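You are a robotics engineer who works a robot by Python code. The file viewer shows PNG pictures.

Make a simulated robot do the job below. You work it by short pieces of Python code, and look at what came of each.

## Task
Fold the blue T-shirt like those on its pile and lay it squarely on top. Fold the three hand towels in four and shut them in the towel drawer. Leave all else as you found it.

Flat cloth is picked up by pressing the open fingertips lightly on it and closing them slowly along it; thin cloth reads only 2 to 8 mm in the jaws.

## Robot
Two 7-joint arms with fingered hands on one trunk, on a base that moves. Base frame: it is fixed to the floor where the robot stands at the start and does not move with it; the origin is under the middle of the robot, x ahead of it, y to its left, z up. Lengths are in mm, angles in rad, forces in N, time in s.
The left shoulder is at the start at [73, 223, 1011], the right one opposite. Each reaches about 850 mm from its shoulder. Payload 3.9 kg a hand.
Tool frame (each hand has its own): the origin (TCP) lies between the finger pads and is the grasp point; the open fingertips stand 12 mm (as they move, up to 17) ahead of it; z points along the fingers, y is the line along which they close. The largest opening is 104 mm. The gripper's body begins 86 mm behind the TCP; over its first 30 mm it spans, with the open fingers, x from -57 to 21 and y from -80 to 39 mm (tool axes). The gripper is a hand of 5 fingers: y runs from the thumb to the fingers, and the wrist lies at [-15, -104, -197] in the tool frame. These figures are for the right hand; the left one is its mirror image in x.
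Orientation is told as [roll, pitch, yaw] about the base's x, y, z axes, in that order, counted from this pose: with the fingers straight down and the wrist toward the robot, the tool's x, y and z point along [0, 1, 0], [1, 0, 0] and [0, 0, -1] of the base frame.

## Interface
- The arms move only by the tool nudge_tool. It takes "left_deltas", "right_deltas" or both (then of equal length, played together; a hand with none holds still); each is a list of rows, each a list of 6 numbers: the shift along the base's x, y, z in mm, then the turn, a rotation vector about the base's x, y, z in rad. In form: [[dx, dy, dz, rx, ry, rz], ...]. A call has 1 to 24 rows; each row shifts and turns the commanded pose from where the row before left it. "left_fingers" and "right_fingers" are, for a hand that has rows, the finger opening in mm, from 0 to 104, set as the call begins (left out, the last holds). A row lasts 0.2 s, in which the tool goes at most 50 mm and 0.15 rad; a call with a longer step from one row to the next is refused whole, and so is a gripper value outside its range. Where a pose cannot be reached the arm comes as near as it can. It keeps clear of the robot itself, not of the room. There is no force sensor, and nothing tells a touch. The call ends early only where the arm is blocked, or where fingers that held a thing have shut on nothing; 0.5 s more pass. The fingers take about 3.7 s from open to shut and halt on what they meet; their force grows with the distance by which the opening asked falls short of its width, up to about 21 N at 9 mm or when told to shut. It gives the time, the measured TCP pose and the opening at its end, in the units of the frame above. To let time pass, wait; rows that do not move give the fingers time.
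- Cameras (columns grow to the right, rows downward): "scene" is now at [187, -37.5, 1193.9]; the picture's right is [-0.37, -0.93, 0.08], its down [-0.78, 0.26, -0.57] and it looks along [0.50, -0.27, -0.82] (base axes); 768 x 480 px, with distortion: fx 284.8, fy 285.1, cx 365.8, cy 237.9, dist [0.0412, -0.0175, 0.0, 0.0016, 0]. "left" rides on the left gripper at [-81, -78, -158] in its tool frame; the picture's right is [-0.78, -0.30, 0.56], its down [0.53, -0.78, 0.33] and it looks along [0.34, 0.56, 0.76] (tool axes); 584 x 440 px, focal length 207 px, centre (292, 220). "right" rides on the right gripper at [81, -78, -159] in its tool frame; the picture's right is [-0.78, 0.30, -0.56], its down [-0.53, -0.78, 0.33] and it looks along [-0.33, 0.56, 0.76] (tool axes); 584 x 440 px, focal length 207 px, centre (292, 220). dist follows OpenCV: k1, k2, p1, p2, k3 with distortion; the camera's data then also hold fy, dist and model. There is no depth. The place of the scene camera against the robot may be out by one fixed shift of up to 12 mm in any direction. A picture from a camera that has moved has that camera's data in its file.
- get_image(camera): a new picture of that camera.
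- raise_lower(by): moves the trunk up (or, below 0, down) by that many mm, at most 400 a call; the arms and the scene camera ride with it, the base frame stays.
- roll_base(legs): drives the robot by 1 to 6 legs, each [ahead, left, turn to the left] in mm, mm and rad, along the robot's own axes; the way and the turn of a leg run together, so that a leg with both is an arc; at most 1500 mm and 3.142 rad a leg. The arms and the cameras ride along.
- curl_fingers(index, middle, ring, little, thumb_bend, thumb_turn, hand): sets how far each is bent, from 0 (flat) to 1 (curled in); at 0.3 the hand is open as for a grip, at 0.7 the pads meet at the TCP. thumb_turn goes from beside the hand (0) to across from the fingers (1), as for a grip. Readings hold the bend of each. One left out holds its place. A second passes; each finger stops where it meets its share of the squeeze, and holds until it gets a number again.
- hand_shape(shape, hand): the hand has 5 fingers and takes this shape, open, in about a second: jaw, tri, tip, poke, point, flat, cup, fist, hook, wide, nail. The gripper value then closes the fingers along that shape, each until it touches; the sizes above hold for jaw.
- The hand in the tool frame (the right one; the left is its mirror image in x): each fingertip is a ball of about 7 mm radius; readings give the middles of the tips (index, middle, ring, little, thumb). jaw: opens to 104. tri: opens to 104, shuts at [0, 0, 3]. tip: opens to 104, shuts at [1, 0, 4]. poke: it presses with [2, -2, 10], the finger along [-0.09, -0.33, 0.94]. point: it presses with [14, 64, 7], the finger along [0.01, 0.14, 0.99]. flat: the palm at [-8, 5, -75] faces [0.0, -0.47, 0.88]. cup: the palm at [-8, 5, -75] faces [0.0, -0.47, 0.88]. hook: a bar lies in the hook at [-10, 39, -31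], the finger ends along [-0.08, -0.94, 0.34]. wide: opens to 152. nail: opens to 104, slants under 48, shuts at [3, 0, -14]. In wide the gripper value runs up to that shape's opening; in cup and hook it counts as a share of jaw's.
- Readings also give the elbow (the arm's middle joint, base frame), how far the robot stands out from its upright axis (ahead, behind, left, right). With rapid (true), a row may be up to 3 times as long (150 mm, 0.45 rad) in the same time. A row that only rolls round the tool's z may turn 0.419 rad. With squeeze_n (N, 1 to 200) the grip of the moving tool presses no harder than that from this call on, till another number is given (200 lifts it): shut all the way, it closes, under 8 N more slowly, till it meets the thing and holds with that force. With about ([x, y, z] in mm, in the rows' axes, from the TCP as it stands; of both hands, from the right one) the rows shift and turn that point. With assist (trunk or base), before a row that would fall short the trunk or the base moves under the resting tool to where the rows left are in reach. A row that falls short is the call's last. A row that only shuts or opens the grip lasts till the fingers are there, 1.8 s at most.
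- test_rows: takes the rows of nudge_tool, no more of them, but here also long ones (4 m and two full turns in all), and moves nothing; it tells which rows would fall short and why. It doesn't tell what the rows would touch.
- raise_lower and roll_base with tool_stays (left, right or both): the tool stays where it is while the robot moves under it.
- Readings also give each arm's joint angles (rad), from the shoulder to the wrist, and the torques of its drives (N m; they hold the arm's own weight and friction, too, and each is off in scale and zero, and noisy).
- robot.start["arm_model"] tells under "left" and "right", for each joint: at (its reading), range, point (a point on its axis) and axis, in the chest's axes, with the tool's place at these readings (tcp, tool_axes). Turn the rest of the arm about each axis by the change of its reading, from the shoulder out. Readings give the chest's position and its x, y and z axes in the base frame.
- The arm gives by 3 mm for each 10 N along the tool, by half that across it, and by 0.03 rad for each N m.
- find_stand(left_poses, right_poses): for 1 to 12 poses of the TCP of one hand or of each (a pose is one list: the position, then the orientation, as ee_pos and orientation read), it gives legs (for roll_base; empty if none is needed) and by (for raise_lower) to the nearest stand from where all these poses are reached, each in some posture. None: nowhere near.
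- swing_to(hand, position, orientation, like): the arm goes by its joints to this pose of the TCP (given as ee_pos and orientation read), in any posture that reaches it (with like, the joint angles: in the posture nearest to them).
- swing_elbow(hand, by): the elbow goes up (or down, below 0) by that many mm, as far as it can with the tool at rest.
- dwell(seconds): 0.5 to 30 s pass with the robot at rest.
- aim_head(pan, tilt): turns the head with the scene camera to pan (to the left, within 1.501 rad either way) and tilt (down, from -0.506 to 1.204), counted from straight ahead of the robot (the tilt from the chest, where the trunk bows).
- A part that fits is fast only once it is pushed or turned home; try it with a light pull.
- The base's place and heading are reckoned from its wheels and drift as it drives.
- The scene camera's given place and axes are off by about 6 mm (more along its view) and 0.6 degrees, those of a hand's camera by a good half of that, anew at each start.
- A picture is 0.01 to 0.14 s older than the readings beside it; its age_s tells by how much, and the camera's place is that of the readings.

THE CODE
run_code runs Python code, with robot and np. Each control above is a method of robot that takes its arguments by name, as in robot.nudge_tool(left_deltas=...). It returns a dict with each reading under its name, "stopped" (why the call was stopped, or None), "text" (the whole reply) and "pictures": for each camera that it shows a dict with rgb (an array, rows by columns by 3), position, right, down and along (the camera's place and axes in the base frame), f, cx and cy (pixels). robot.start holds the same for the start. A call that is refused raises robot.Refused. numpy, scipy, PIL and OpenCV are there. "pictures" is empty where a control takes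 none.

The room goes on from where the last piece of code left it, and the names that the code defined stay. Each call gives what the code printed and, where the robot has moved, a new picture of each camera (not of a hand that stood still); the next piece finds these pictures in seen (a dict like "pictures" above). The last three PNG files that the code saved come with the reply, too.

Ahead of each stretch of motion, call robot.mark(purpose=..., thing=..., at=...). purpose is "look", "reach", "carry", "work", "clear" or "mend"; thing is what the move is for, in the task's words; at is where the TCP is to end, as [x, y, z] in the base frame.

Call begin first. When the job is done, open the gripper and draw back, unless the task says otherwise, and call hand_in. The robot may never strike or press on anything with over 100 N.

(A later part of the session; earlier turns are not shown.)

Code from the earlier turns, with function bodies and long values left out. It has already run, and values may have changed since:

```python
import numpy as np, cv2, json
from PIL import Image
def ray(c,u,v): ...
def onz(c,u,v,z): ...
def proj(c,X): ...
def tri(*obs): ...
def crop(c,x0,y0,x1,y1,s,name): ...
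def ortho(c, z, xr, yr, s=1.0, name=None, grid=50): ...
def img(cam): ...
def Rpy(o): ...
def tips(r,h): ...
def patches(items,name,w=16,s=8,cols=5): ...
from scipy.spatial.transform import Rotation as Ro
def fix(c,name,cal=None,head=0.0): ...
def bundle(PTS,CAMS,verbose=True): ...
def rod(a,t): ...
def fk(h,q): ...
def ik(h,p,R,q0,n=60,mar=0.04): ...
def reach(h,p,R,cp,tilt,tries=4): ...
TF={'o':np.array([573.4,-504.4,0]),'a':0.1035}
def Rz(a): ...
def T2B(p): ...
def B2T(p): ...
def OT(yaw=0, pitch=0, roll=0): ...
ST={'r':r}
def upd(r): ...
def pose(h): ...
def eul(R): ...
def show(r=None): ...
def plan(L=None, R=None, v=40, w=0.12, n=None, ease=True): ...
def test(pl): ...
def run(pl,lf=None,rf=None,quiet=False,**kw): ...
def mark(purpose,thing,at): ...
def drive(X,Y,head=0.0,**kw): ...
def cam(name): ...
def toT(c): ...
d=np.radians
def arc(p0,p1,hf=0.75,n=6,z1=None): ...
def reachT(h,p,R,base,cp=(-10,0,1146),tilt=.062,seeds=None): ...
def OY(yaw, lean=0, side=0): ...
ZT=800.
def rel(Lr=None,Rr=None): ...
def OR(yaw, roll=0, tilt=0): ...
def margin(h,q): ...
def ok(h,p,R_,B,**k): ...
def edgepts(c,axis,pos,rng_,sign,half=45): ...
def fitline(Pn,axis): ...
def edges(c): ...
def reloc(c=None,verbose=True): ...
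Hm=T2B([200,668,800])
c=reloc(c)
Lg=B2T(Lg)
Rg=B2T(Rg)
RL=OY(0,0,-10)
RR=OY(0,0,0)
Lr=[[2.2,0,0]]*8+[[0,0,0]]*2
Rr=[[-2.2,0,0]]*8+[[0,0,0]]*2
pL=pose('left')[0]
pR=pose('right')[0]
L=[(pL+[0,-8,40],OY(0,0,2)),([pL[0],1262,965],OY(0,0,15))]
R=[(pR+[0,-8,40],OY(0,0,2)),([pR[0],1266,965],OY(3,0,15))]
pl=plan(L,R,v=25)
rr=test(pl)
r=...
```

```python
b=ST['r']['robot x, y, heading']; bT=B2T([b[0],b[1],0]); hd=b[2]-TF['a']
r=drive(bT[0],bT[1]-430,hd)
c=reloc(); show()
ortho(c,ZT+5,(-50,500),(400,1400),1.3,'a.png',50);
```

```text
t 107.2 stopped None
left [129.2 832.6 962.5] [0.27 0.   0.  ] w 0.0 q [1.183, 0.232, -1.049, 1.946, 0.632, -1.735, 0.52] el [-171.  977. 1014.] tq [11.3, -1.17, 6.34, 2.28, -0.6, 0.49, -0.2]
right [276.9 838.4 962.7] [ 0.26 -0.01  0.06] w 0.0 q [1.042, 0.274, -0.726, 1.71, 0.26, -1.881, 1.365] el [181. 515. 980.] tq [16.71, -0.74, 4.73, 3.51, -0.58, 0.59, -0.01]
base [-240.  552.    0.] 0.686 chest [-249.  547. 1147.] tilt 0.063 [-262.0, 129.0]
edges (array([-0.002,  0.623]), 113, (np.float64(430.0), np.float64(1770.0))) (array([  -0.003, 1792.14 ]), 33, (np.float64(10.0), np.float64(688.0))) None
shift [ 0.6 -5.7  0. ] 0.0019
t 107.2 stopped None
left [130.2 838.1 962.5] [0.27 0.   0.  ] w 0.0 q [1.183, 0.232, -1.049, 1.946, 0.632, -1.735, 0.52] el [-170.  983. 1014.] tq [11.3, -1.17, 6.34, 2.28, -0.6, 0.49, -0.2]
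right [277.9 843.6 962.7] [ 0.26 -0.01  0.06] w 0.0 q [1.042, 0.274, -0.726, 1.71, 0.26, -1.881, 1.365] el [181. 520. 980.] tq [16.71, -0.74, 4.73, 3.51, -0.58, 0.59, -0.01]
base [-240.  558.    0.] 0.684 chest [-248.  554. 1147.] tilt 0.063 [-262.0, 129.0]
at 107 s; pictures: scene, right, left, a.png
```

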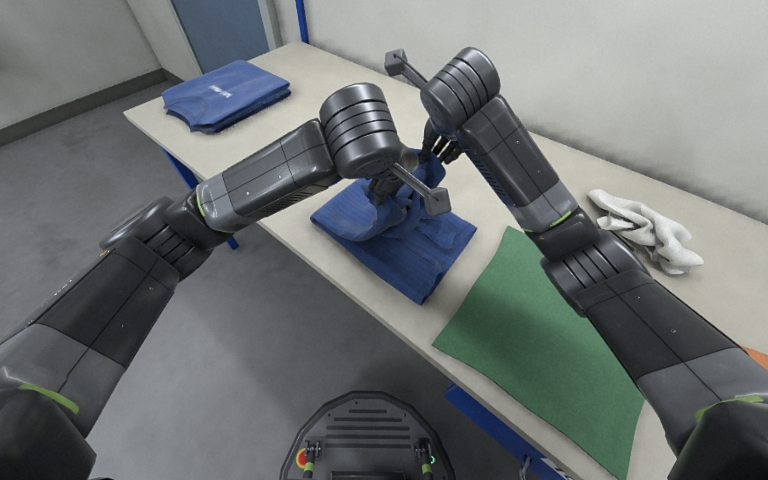

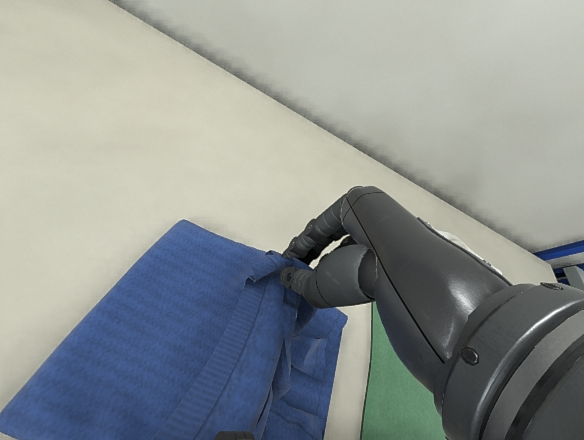

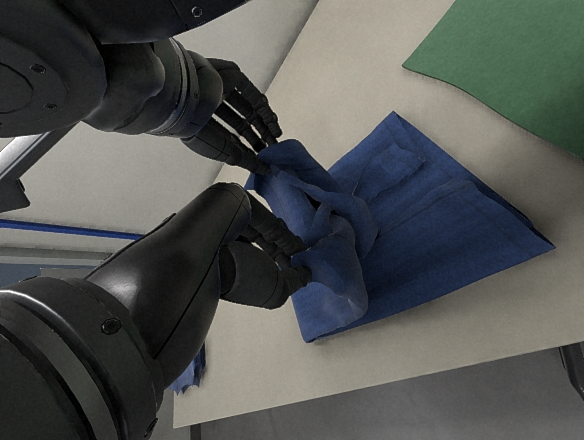

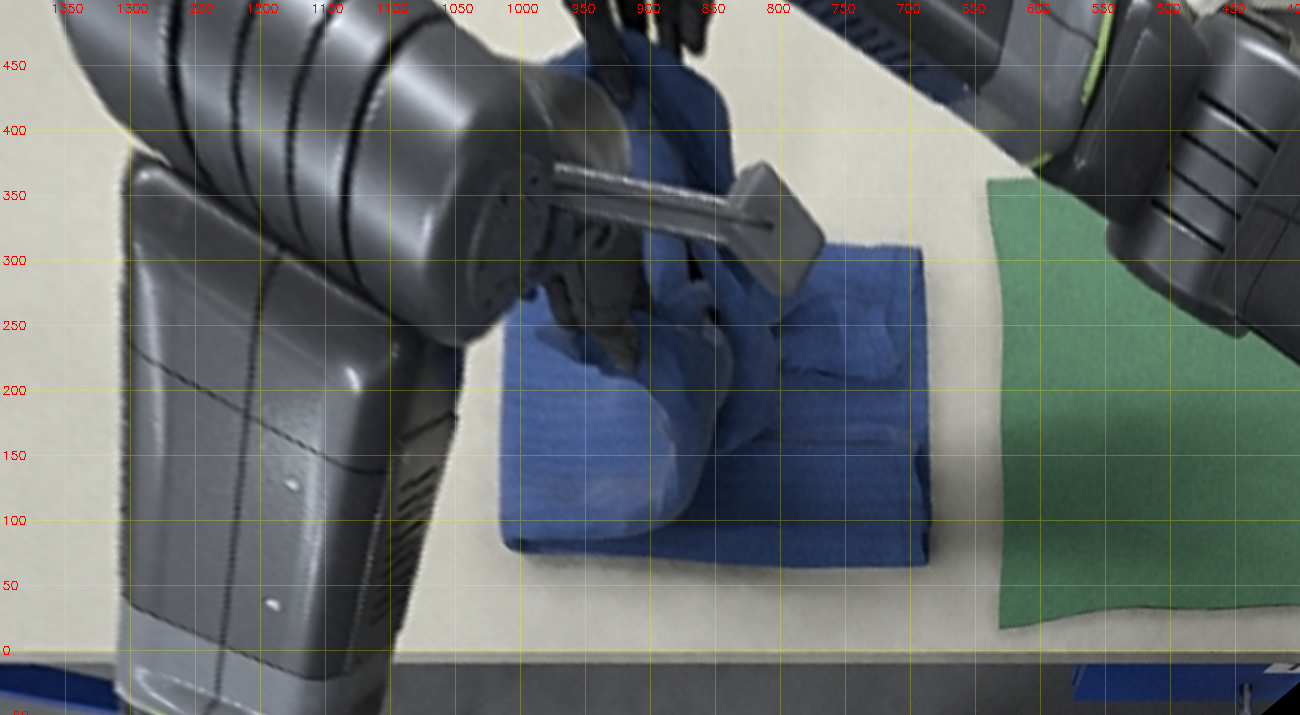

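```python
r=drive(-245,395,d(40),tool_stays='both')
c=reloc()
pL=pose('left')[0];pR=pose('right')[0]; print(pL,pR)
L=[([125,785,905],OY(0,0,30)),([122,727,836],OY(0,0,42))]
R=[([273,788,905],OY(3,0,30)),([270,730,840],OY(3,0,42))]
pl=plan(L,R,v=20); rr=test(pl)
if 'every row' in rr['text']:
    r=run(pl)
    c=cam('scene');ortho(c,ZT+10,(-50,500),(500,1200),1.6,'a.png',50);
```

```text
t 111.5 stopped None
left [130.4 838.9 961.9] [0.26 0.   0.01] w 0.0 q [1.189, 0.459, -0.904, 1.7, 0.792, -1.471, 0.152] el [-240.  866. 1027.] tq [11.55, 1.46, 6.8, 2.55, -0.29, 0.39, -0.1]
right [278.8 844.3 962.1] [ 0.26 -0.01  0.05] w 0.0 q [1.309, -0.126, -0.789, 0.904, 0.159, -1.546, 1.37] el [ 122.  487. 1056.] tq [20.13, -2.79, 3.35, 4.85, -0.69, 0.52, -0.01]
base [-244.  399.    0.] 0.7 chest [-253.  393. 1147.] tilt 0.064 [-262.0, 129.0]
edges (array([-0.001,  1.28 ]), 94, (np.float64(270.0), np.float64(1770.0))) (array([   0.001, 1796.028]), 22, (np.float64(10.0), np.float64(706.0))) None
shift [ 1.3 -0.   0. ] 0.0014
[130.224 838.784 961.9  ] [278.687 843.954 962.1  ]
N 10 every row is in reach
left fingertips at the last pose, as now bent (base frame): [[622.0, 210.0, 829.0], [620.0, 224.0, 842.0], [616.0, 231.0, 854.0], [618.0, 235.0, 874.0], [606.0, 212.0, 834.0]]
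right fingertips at the last pose, as now bent (base frame): [[770.0, 235.0, 839.0], [772.0, 224.0, 830.0], [770.0, 208.0, 822.0], [773.0, 189.0, 822.0], [755.0, 229.0, 836.0]]
t 114.0 stopped None
left [123.  725.8 836.9] [ 0.74 -0.    0.  ] w 0.0 q [0.993, 0.25, -1.377, 1.838, 0.035, -1.616, 0.417] el [-208.  803.  956.] tq [8.47, -1.42, 5.89, 2.81, -0.48, 0.02, -0.02]
right [270.6 728.9 840.9] [ 0.74 -0.03  0.04] w 0.0 q [0.672, 0.358, -0.756, 1.681, 0.04, -1.152, 1.731] el [130. 290. 898.] tq [12.43, 0.75, 4.19, 5.35, -0.41, 0.35, -0.1]
base [-245.  399.    0.] 0.699 chest [-254.  392. 1147.] tilt 0.063 [-262.0, 129.0]
at 114 s; pictures: scene, right, left, a.png
```

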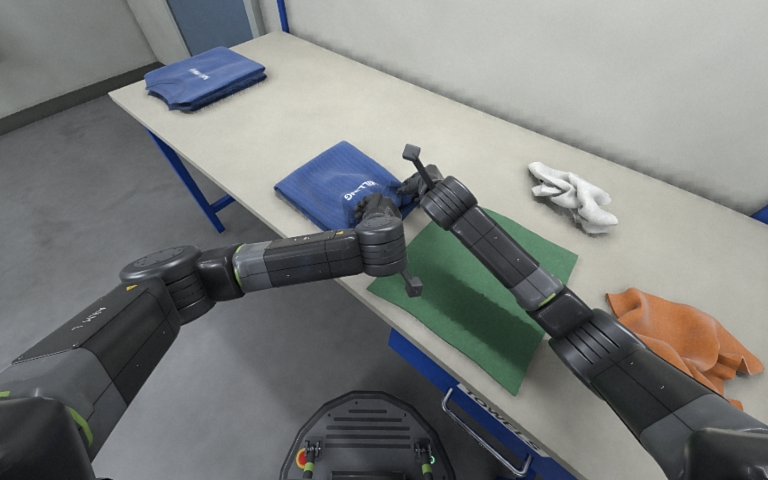

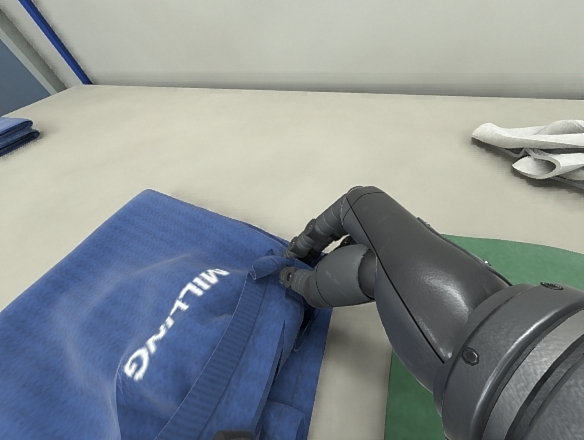

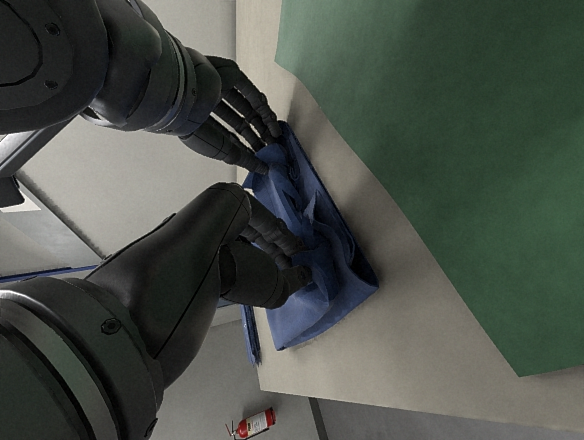

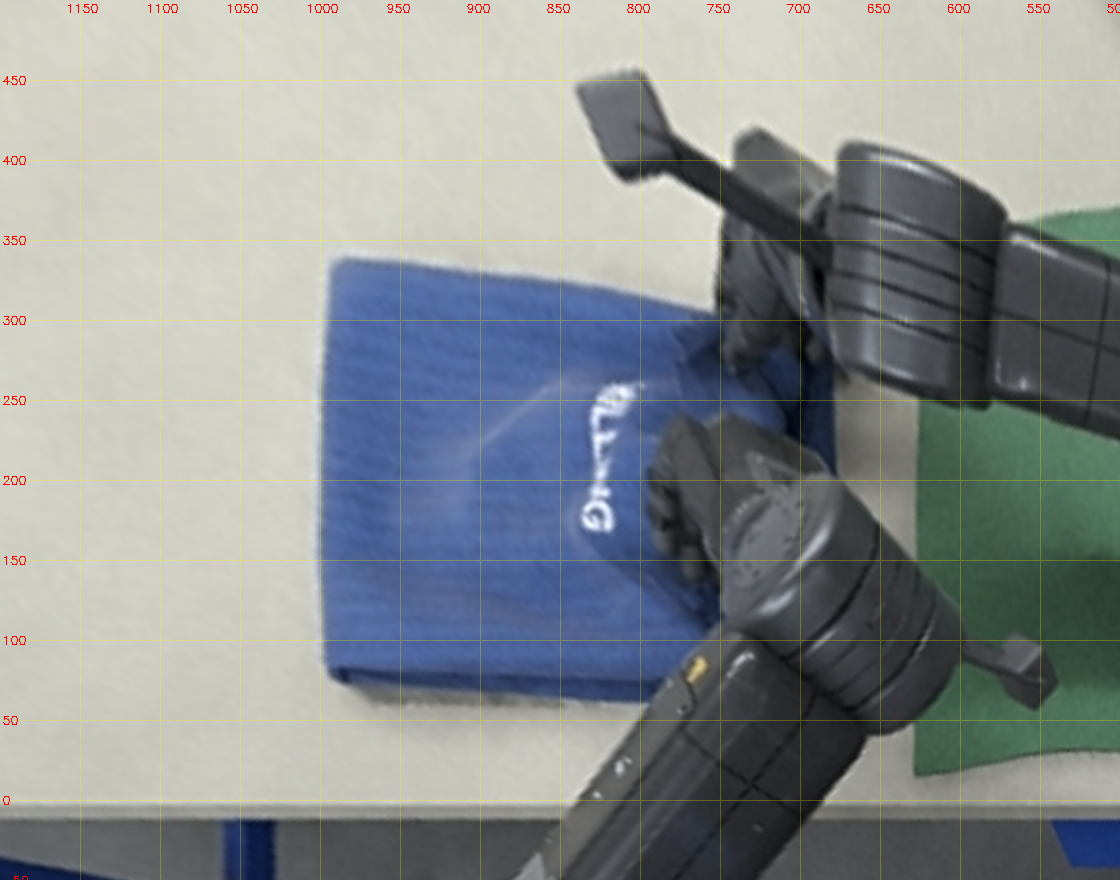

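```python
mark("work","blue T-shirt, lay the collar out",[115,640,835])
Lr=[[-1,0,-2]]*2+[[-1,-6,-1]]+[[-1.2,-13,0]]*6
Rr=[[1,0,-2]]*2+[[1,-6,-0.5]]+[[1.2,-13,0]]*6
pl=rel(Lr,Rr); rr=test(pl)
r=run(pl,lf=9,rf=9)
c=cam('scene');ortho(c,ZT+10,(-50,500),(500,1200),1.6,'a.png',50);
```

```text
N 9 every row is in reach
left fingertips at the last pose, as now bent (base frame): [[620.0, 125.0, 824.0], [618.0, 139.0, 837.0], [614.0, 147.0, 849.0], [616.0, 151.0, 869.0], [604.0, 127.0, 829.0]]
right fingertips at the last pose, as now bent (base frame): [[788.0, 153.0, 835.0], [790.0, 141.0, 826.0], [789.0, 126.0, 816.0], [791.0, 106.0, 817.0], [773.0, 146.0, 832.0]]
t 117.0 stopped None
left [111.9 642.2 831.4] [ 0.73 -0.    0.  ] w 7.3 q [0.941, 0.084, -1.459, 1.852, -0.052, -1.787, 0.485] el [-179.  756.  938.] tq [8.77, -2.79, 6.19, 3.89, -1.03, -0.01, -0.08]
right [281.  644.2 835.8] [ 0.73 -0.03  0.04] w 6.3 q [0.515, 0.571, -0.661, 1.894, 0.117, -1.122, 1.719] el [131. 207. 899.] tq [12.31, 2.48, 5.19, 5.58, -0.6, 0.65, -0.02]
base [-245.  399.    0.] 0.699 chest [-254.  390. 1147.] tilt 0.062 [-262.0, 129.0]
at 117 s; pictures: scene, right, left, a.png
```

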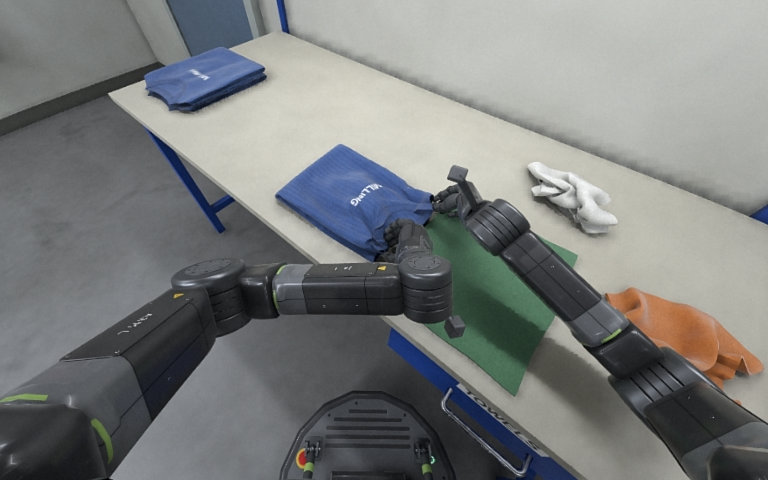

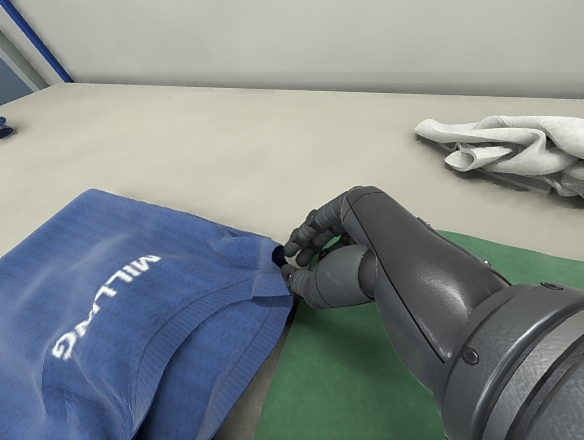

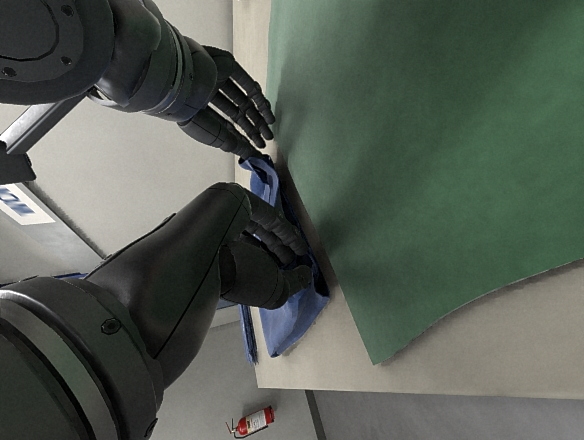

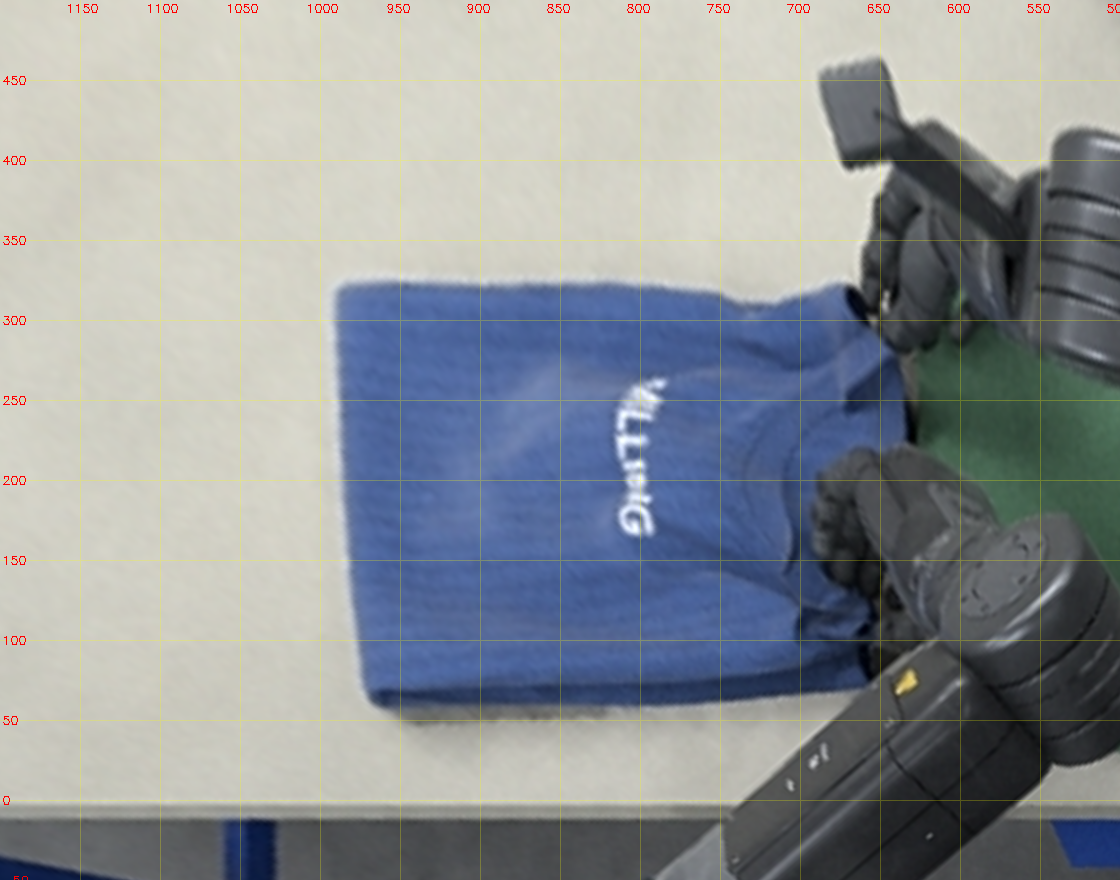

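```python
mark("clear","blue T-shirt",[110,640,900])
pL,RL=pose('left');pR,RR=pose('right')
L=[(pL+[-2,-14,3],RL),(pL+[-3,-28,25],OY(5,0,36)),([110,625,900],OY(60,0,5))]
R=[(pR+[1,-14,2],RR),(pR+[0,-28,25],OY(8,0,36)),([280,625,900],OY(70,0,5))]
pl=plan(L,R,v=16); rr=test(pl)
if 'every row' in rr['text']:
    r=run(pl,lf=66,rf=66)
    c=cam('scene');ortho(c,ZT+10,(-50,500),(500,1200),1.6,'a.png',50);
```

```text
N 15 every row is in reach
left fingertips at the last pose, as now bent (base frame): [[627.0, 118.0, 897.0], [611.0, 125.0, 897.0], [597.0, 131.0, 902.0], [583.0, 138.0, 915.0], [611.0, 98.0, 896.0]]
right fingertips at the last pose, as now bent (base frame): [[782.0, 140.0, 897.0], [798.0, 134.0, 896.0], [813.0, 126.0, 900.0], [829.0, 123.0, 911.0], [783.0, 118.0, 896.0]]
t 121.6 stopped None
left [110.4 624.6 899.7] [ 0.04 -0.08  1.04] w 66.5 q [1.63, 0.007, -1.749, 1.819, 0.944, -1.836, 2.121] el [-105.  784. 1143.] tq [10.21, 1.03, 7.72, 0.57, -0.69, -0.8, -0.25]
right [280.  625.7 899.7] [ 0.03 -0.08  1.22] w 65.2 q [1.051, 0.784, -0.955, 1.772, 1.012, -1.108, 0.321] el [ 220.  212. 1023.] tq [14.64, 2.95, 7.35, 3.46, -0.23, 0.85, 0.08]
base [-245.  399.    0.] 0.699 chest [-253.  391. 1148.] tilt 0.062 [-262.0, 129.0]
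at 122 s; pictures: scene, right, left, a.png
```

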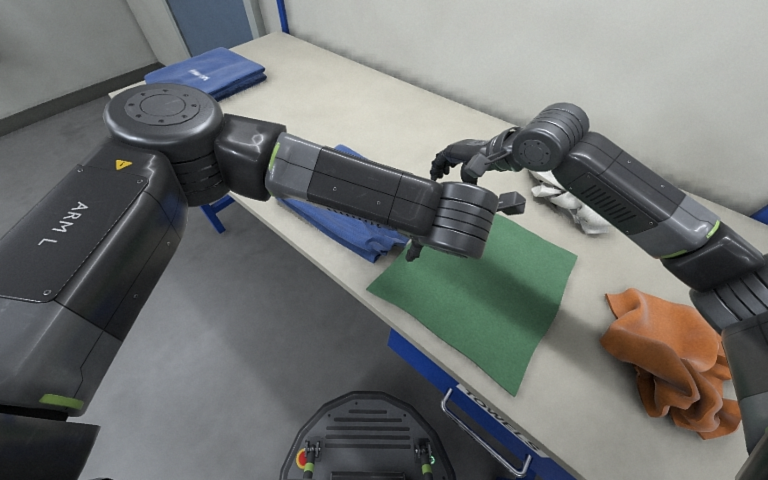

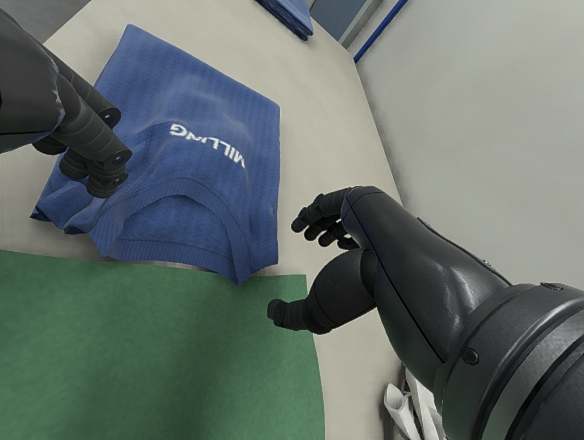

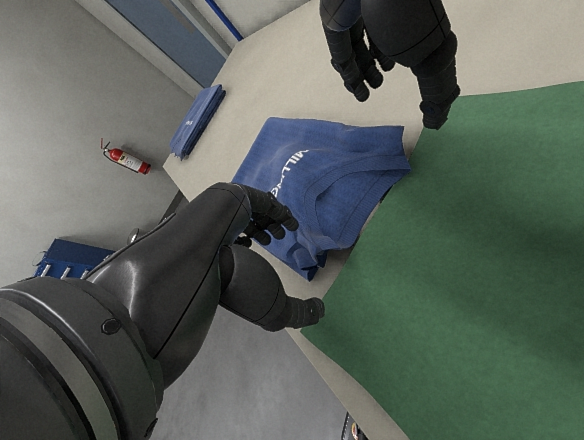

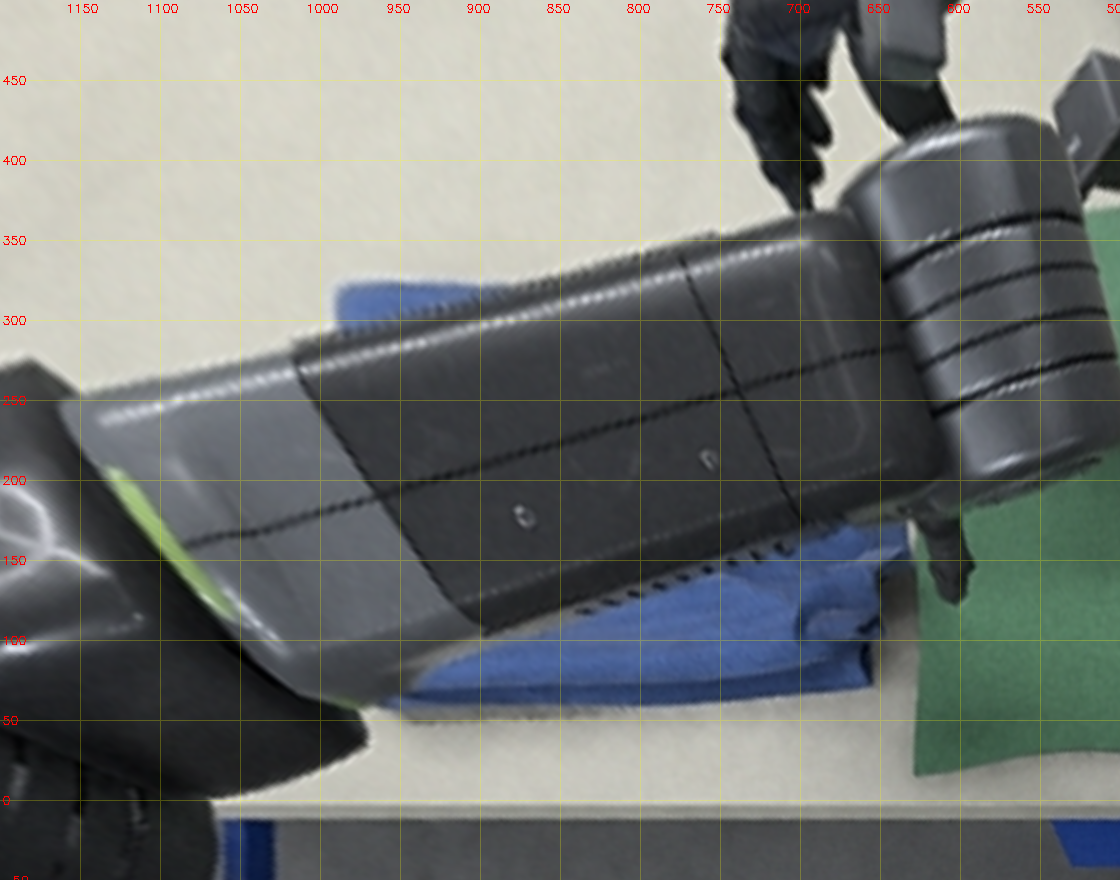

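```python
cl=cam('left');cr=cam('right')
a=ortho(cl,ZT+10,(20,370),(590,1020),1.7,None,50);b=ortho(cr,ZT+10,(20,370),(590,1020),1.7,None,50);Image.fromarray(np.hstack([a,b])).save('a.png')
crop(cl,240,100,430,300,5,'b.png');crop(cr,10,130,300,310,4,'c.png')
```

```text
at 122 s; pictures: a.png, b.png, c.png
```

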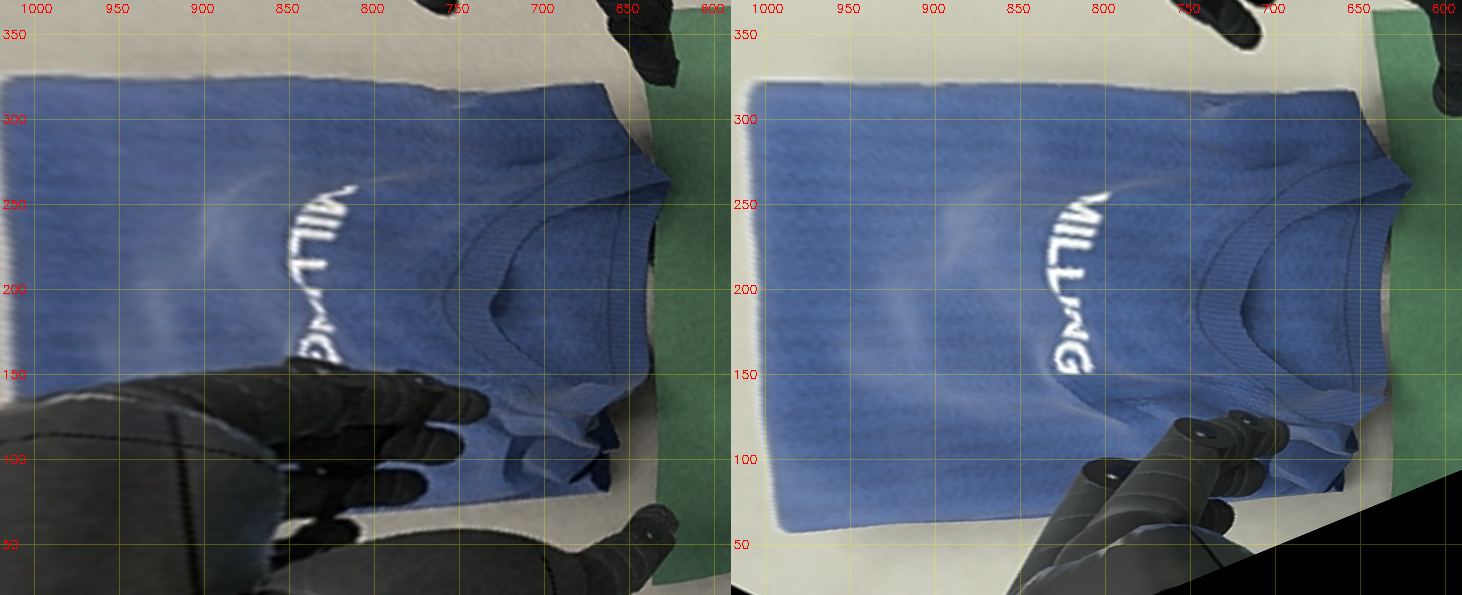

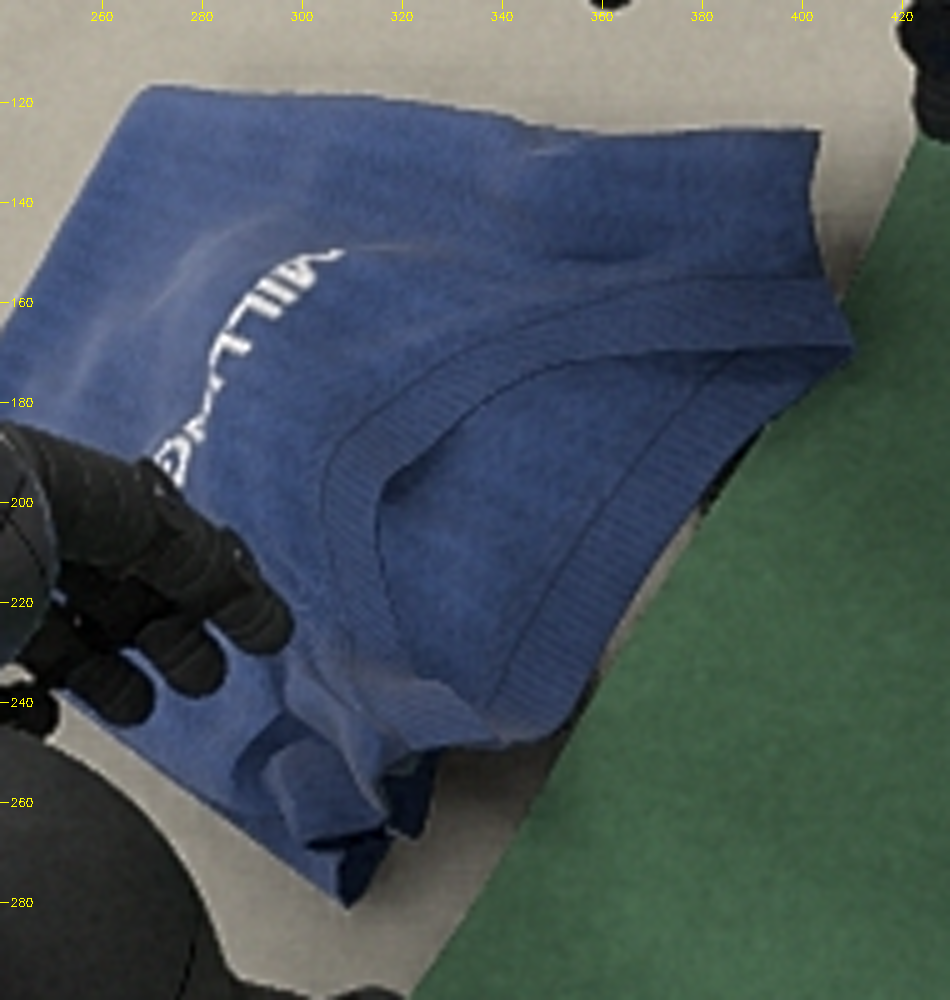

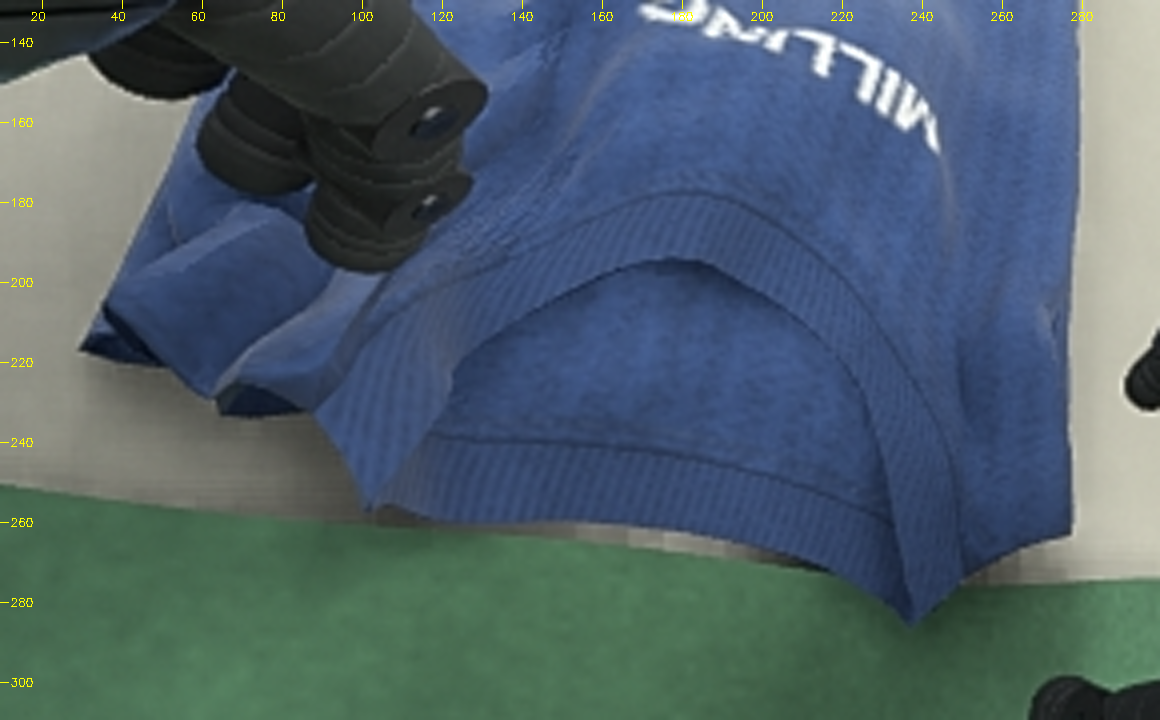

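```python
def pair(cx,cy,cz,head,lean=0,half=89,toe=18):
    # two hands side by side, facing 'head' deg in the table frame, leaning forward by 'lean'
    Rh=Rz(d(head))@Ro.from_euler('y',-d(lean)).as_matrix(); cc=np.array([cx,cy,cz],float)
    return (cc+Rh@[0,half,0],Rh@OT(d(-toe))),(cc+Rh@[0,-half,0],Rh@OT(d(toe)))
Bn=(-245,399,.699); Bp=(-260,1612,0)
for B_,a in [(Bn,(197,722,817,90,0)),(Bn,(197,740,950,90,15)),(Bn,(197,780,1080,90,30)),(Bn,(197,790,1170,80,40)),(Bn,(190,770,1190,40,40)),(Bp,(440,1612,1150,0,40)),(Bp,(430,1612,1130,0,30)),(Bp,(300,1612,990,0,20)),(Bp,(140,1612,850,0,0))]:
    l_,r_=pair(*a); print(a,ok('left',*l_,B_),ok('right',*r_,B_))
W=[pair(197,722,850,90),pair(197,722,817,90),pair(197,740,950,90,15),pair(197,780,1080,88,30),pair(197,790,1175,75,40),pair(190,770,1190,40,40)]
test(plan([w[0] for w in W],[w[1] for w in W]));
```

```text
(197, 722, 817, 90, 0) 0.36  0.77 
(197, 740, 950, 90, 15) 0.08  0.88 
(197, 780, 1080, 90, 30) 0.06  0.83 
(197, 790, 1170, 80, 40) 0.12  0.90 
(190, 770, 1190, 40, 40) 0.53  0.54 
(440, 1612, 1150, 0, 40) 0.77  0.81 
(430, 1612, 1130, 0, 30) 0.83  0.80 
(300, 1612, 990, 0, 20) 0.56  0.55 
(140, 1612, 850, 0, 0) 0.26  0.25 
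N 24 every row is in reach
left fingertips at the last pose, as now bent (base frame): [[651.0, 333.0, 1210.0], [643.0, 347.0, 1214.0], [633.0, 360.0, 1221.0], [620.0, 367.0, 1233.0], [589.0, 313.0, 1163.0]]
right fingertips at the last pose, as now bent (base frame): [[753.0, 233.0, 1210.0], [767.0, 225.0, 1214.0], [780.0, 215.0, 1221.0], [787.0, 204.0, 1234.0], [734.0, 170.0, 1163.0]]
at 122 s; pictures: scene
```

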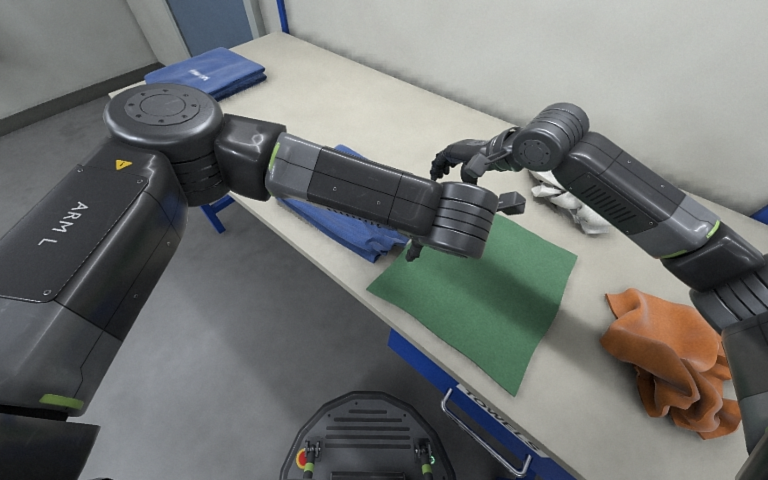

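```python
mark("reach","folded blue T-shirt",[197,722,818])
L=[([109,716,858],OY(72)),([109,718,830],OY(72)),([109,718,818],OY(72))]
R=[([285,724,858],OY(108)),([285,727,830],OY(108)),([285,727,818],OY(108))]
r=run(plan(L,R,v=18),lf=80,rf=80)
for h in('left','right'): print(B2T(tips(r,h)).round(1))
```

```text
t 124.0 stopped None
left [108.9 718.6 820.3] [-0.   -0.    1.26] w 81.0 q [1.506, 0.19, -1.826, 1.691, 0.857, -1.66, 2.152] el [-148.  827. 1099.] tq [10.37, 0.39, 5.73, 1.04, -0.2, -0.58, -0.13]
right [284.6 727.  820. ] [ 0.   -0.    1.89] w 79.0 q [1.171, 0.337, -1.0, 0.953, 1.44, -1.14, -0.803] el [ 198.  359. 1014.] tq [17.01, -0.29, 4.7, 2.95, 0.4, 0.29, -0.01]
base [-245.  399.    0.] 0.699 chest [-254.  391. 1146.] tilt 0.063 [-262.0, 129.0]
[[129.2 761.9 816.9]
 [112.8 765.4 815.8]
 [ 96.5 772.5 820. ]
 [ 82.4 774.1 833.8]
 [ 94.2 673.4 817.1]]
[[265.  769.8 816.6]
 [280.  775.1 815.7]
 [296.8 780.2 820.1]
 [310.4 787.  835.5]
 [299.9 681.9 817.2]]
at 124 s; pictures: scene, right, left
```

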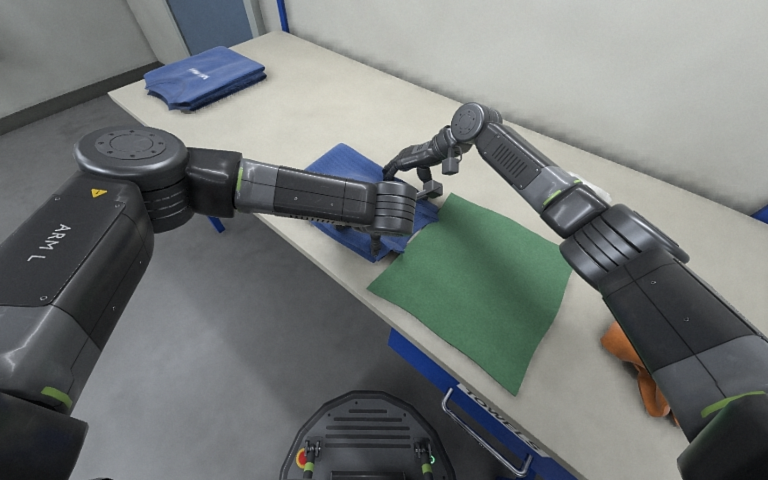

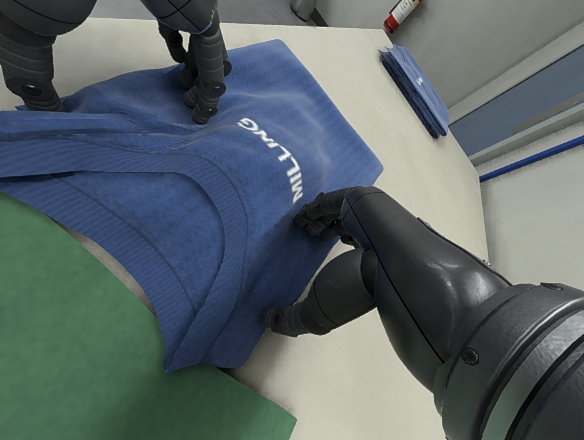

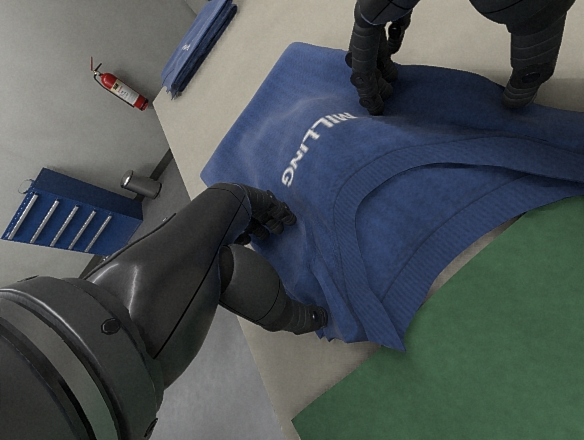

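```python
mark("carry","folded blue T-shirt",[197,790,1175])
r=run(rel([[0,1,-1]]+[[0,1,0]]*14+[[0,0,0]]*2,[[0,1,-1]]+[[0,1,0]]*14+[[0,0,0]]*2),lf=0,rf=0)
for h in('left','right'): print(r[h+'_fingertips'],r[h+'_bend'])
W=[pair(197,745,850,90,2),pair(197,760,915,90,12)]
r=run(plan([w[0] for w in W],[w[1] for w in W],v=20))
for h in('left','right'): print(r[h+'_fingertips'],r[h+'_bend'])
```

```text
t 128.3 stopped None
left [109.8 734.1 819.9] [-0.01 -0.    1.26] w 8.1 q [1.51, 0.22, -1.824, 1.681, 0.848, -1.635, 2.121] el [-156.  833. 1099.] tq [9.76, -0.09, 5.3, 0.83, 0.13, -0.69, -0.24]
right [283.7 743.3 820.5] [ 0.   -0.01  1.89] w 9.8 q [1.197, 0.278, -1.0, 0.864, 1.44, -1.138, -0.834] el [ 191.  377. 1019.] tq [16.59, 1.33, 3.23, 2.76, -0.13, 0.4, -0.06]
base [-245.  399.    0.] 0.699 chest [-254.  391. 1146.] tilt 0.063 [-262.0, 129.0]
[[-6.4, 14.6, 2.6], [10.7, 10.7, 3.6], [28.8, 6.3, -0.3], [41.9, 9.0, -11.8], [-1.1, -7.1, 1.9]] [0.65, 0.67, 0.7, 0.7, 0.69, 1.0]
[[6.9, 10.9, 3.8], [-11.2, 7.1, 4.4], [-26.4, 4.5, 1.0], [-43.4, 4.7, -11.4], [0.9, -19.4, 3.4]] [0.68, 0.69, 0.71, 0.71, 0.62, 1.0]
t 130.4 stopped None
left [106.7 760.2 912.6] [ 0.07 -0.19  1.25] w 6.5 q [1.682, 0.209, -1.805, 1.761, 0.887, -1.833, 2.063] el [-151.  833. 1157.] tq [11.05, -0.07, 6.69, 0.11, -0.68, -0.92, -0.17]
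right [287.1 759.2 911.6] [-0.06 -0.19  1.89] w 0.0 q [1.23, 0.368, -0.92, 1.061, 1.499, -1.1, -0.777] el [ 208.  354. 1035.] tq [20.32, 1.11, 6.29, 3.65, 0.61, 0.74, -0.02]
base [-245.  399.    0.] 0.699 chest [-253.  392. 1147.] tilt 0.064 [-262.0, 129.0]
[[-5.0, 14.3, 3.0], [11.2, 10.5, 5.6], [27.8, 8.5, 0.4], [41.7, 10.6, -11.8], [-1.1, -6.0, 1.4]] [0.65, 0.66, 0.7, 0.7, 0.7, 1.0]
[[5.4, 11.1, 5.8], [-12.9, 7.7, 6.4], [-28.0, 2.0, 2.0], [-43.2, 2.0, -12.3], [2.3, -13.8, 3.1]] [0.65, 0.68, 0.71, 0.72, 0.66, 1.0]
at 131 s; pictures: scene, right, left
```

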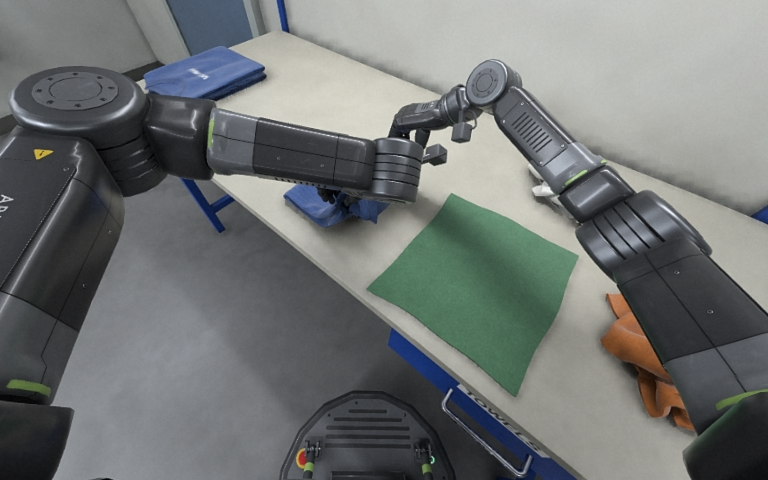

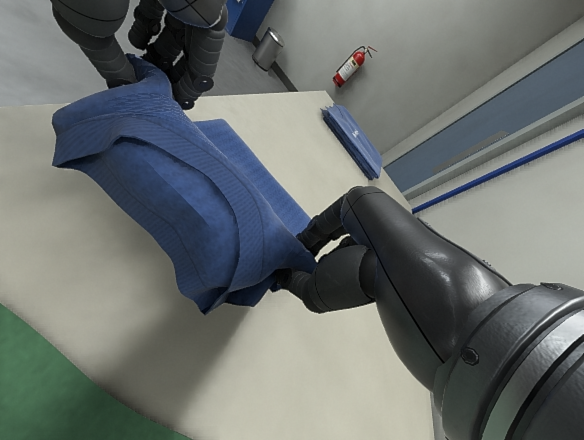

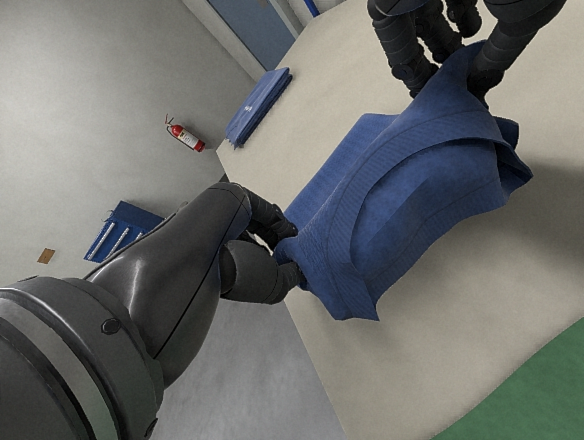

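```python
W=[pair(197,785,1060,88,28),pair(197,795,1165,75,40),pair(190,770,1190,40,40)]
pl=plan([w[0] for w in W],[w[1] for w in W],v=30,w=.1); rr=test(pl)
if 'every row' in rr['text']:
    r=run(pl)
    for h in('left','right'): print(r[h+'_fingertips'],r[h+'_bend'])
```

```text
N 17 every row is in reach
left fingertips at the last pose, as now bent (base frame): [[632.0, 325.0, 1195.0], [622.0, 338.0, 1195.0], [609.0, 349.0, 1200.0], [598.0, 355.0, 1213.0], [615.0, 321.0, 1184.0]]
right fingertips at the last pose, as now bent (base frame): [[749.0, 209.0, 1192.0], [758.0, 201.0, 1191.0], [768.0, 186.0, 1194.0], [776.0, 173.0, 1209.0], [740.0, 192.0, 1179.0]]
t 135.5 stopped None
left [ 132.6  838.2 1189.2] [ 0.25 -0.66  0.3 ] w 6.1 q [2.288, 0.679, -1.915, 1.99, 0.712, -0.993, 1.339] el [-326.  873. 1303.] tq [9.71, -0.72, 7.29, -2.1, -1.15, -0.31, -0.05]
right [ 246.9  702.3 1189.8] [-0.26 -0.66  1.1 ] w 0.0 q [1.433, 0.503, -0.855, 1.977, 0.469, -1.464, 0.665] el [ 234.  322. 1100.] tq [16.81, -0.27, 6.46, 0.56, -1.01, 0.71, 0.02]
base [-245.  399.    0.] 0.699 chest [-254.  392. 1147.] tilt 0.063 [-262.0, 129.0]
[[-6.1, 16.1, 4.3], [10.9, 12.2, 5.2], [27.8, 8.5, 0.4], [42.0, 8.6, -12.0], [-3.5, -4.1, 1.5]] [0.64, 0.65, 0.7, 0.7, 0.71, 1.0]
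[[0.6, 8.9, 4.8], [-9.9, 7.5, 7.9], [-27.2, 0.9, 0.7], [-43.2, 2.0, -12.3], [0.8, -12.2, 2.8]] [0.66, 0.68, 0.71, 0.72, 0.66, 1.0]
at 136 s; pictures: scene, right, left
```

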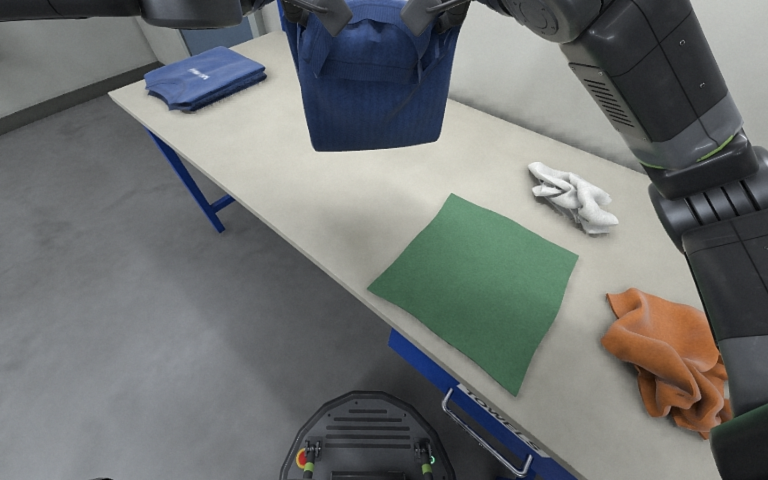

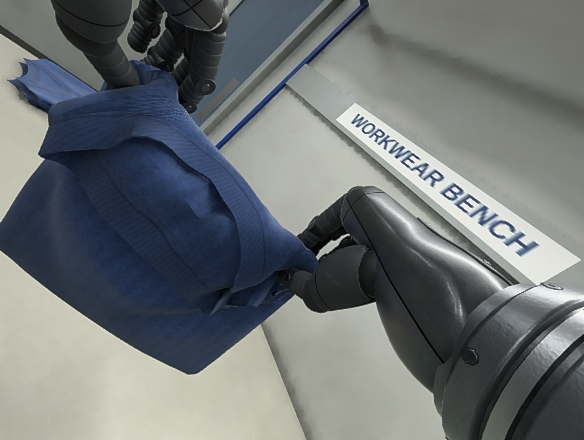

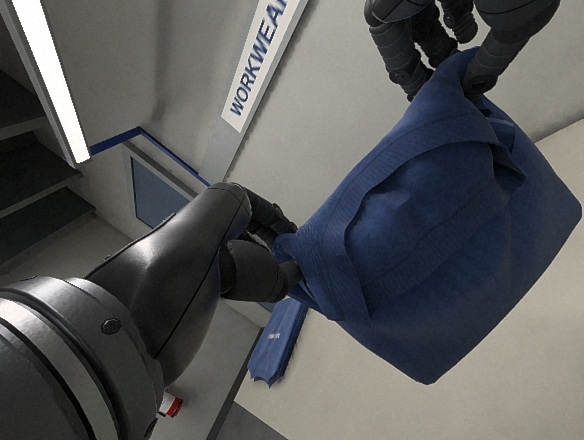

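```python
mark("carry","folded blue T-shirt to its pile",[140,1612,855])
c_before=cam('scene')
r=drive(-275,1612,0)
c=reloc(); show()
a=ortho(c,830,(0,520),(1400,1850),1.6,None,50);b=ortho(c_before,830,(0,520),(1400,1850),1.6,None,50);Image.fromarray(np.hstack([a,b])).save('a.png')
```

```text
t 142.6 stopped None
left [ 297.7 1720.7 1189.5] [ 0.25 -0.66 -0.37] w 6.1 q [2.288, 0.677, -1.913, 1.99, 0.714, -0.995, 1.34] el [ -38. 2034. 1303.] tq [9.39, -0.79, 8.11, -2.55, -1.13, -0.1, -0.21]
right [ 302.1 1543.5 1189.8] [-0.26 -0.66  0.43] w 0.0 q [1.433, 0.504, -0.855, 1.979, 0.471, -1.464, 0.663] el [  56. 1254. 1100.] tq [16.03, -0.8, 6.35, 0.47, -1.0, 0.81, 0.02]
base [-271. 1616.    0.] 0.027 chest [-282. 1614. 1147.] tilt 0.063 [-262.0, 129.0]
edges (array([-0.025, 49.311]), 77, (np.float64(1010.0), np.float64(1770.0))) None None
shift [49.3  0.5  0. ] 0.0255
t 142.6 stopped None
left [ 292.1 1713.3 1189.5] [ 0.25 -0.66 -0.4 ] w 6.1 q [2.288, 0.677, -1.913, 1.99, 0.714, -0.995, 1.34] el [ -35. 2035. 1303.] tq [9.39, -0.79, 8.11, -2.55, -1.13, -0.1, -0.21]
right [ 292.  1536.1 1189.8] [-0.26 -0.66  0.4 ] w 0.0 q [1.433, 0.504, -0.855, 1.979, 0.471, -1.464, 0.663] el [  38. 1253. 1100.] tq [16.03, -0.8, 6.35, 0.47, -1.0, 0.81, 0.02]
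base [-279. 1623.    0.] 0.001 chest [-290. 1622. 1147.] tilt 0.063 [-262.0, 129.0]
at 143 s; pictures: scene, right, left, a.png
```

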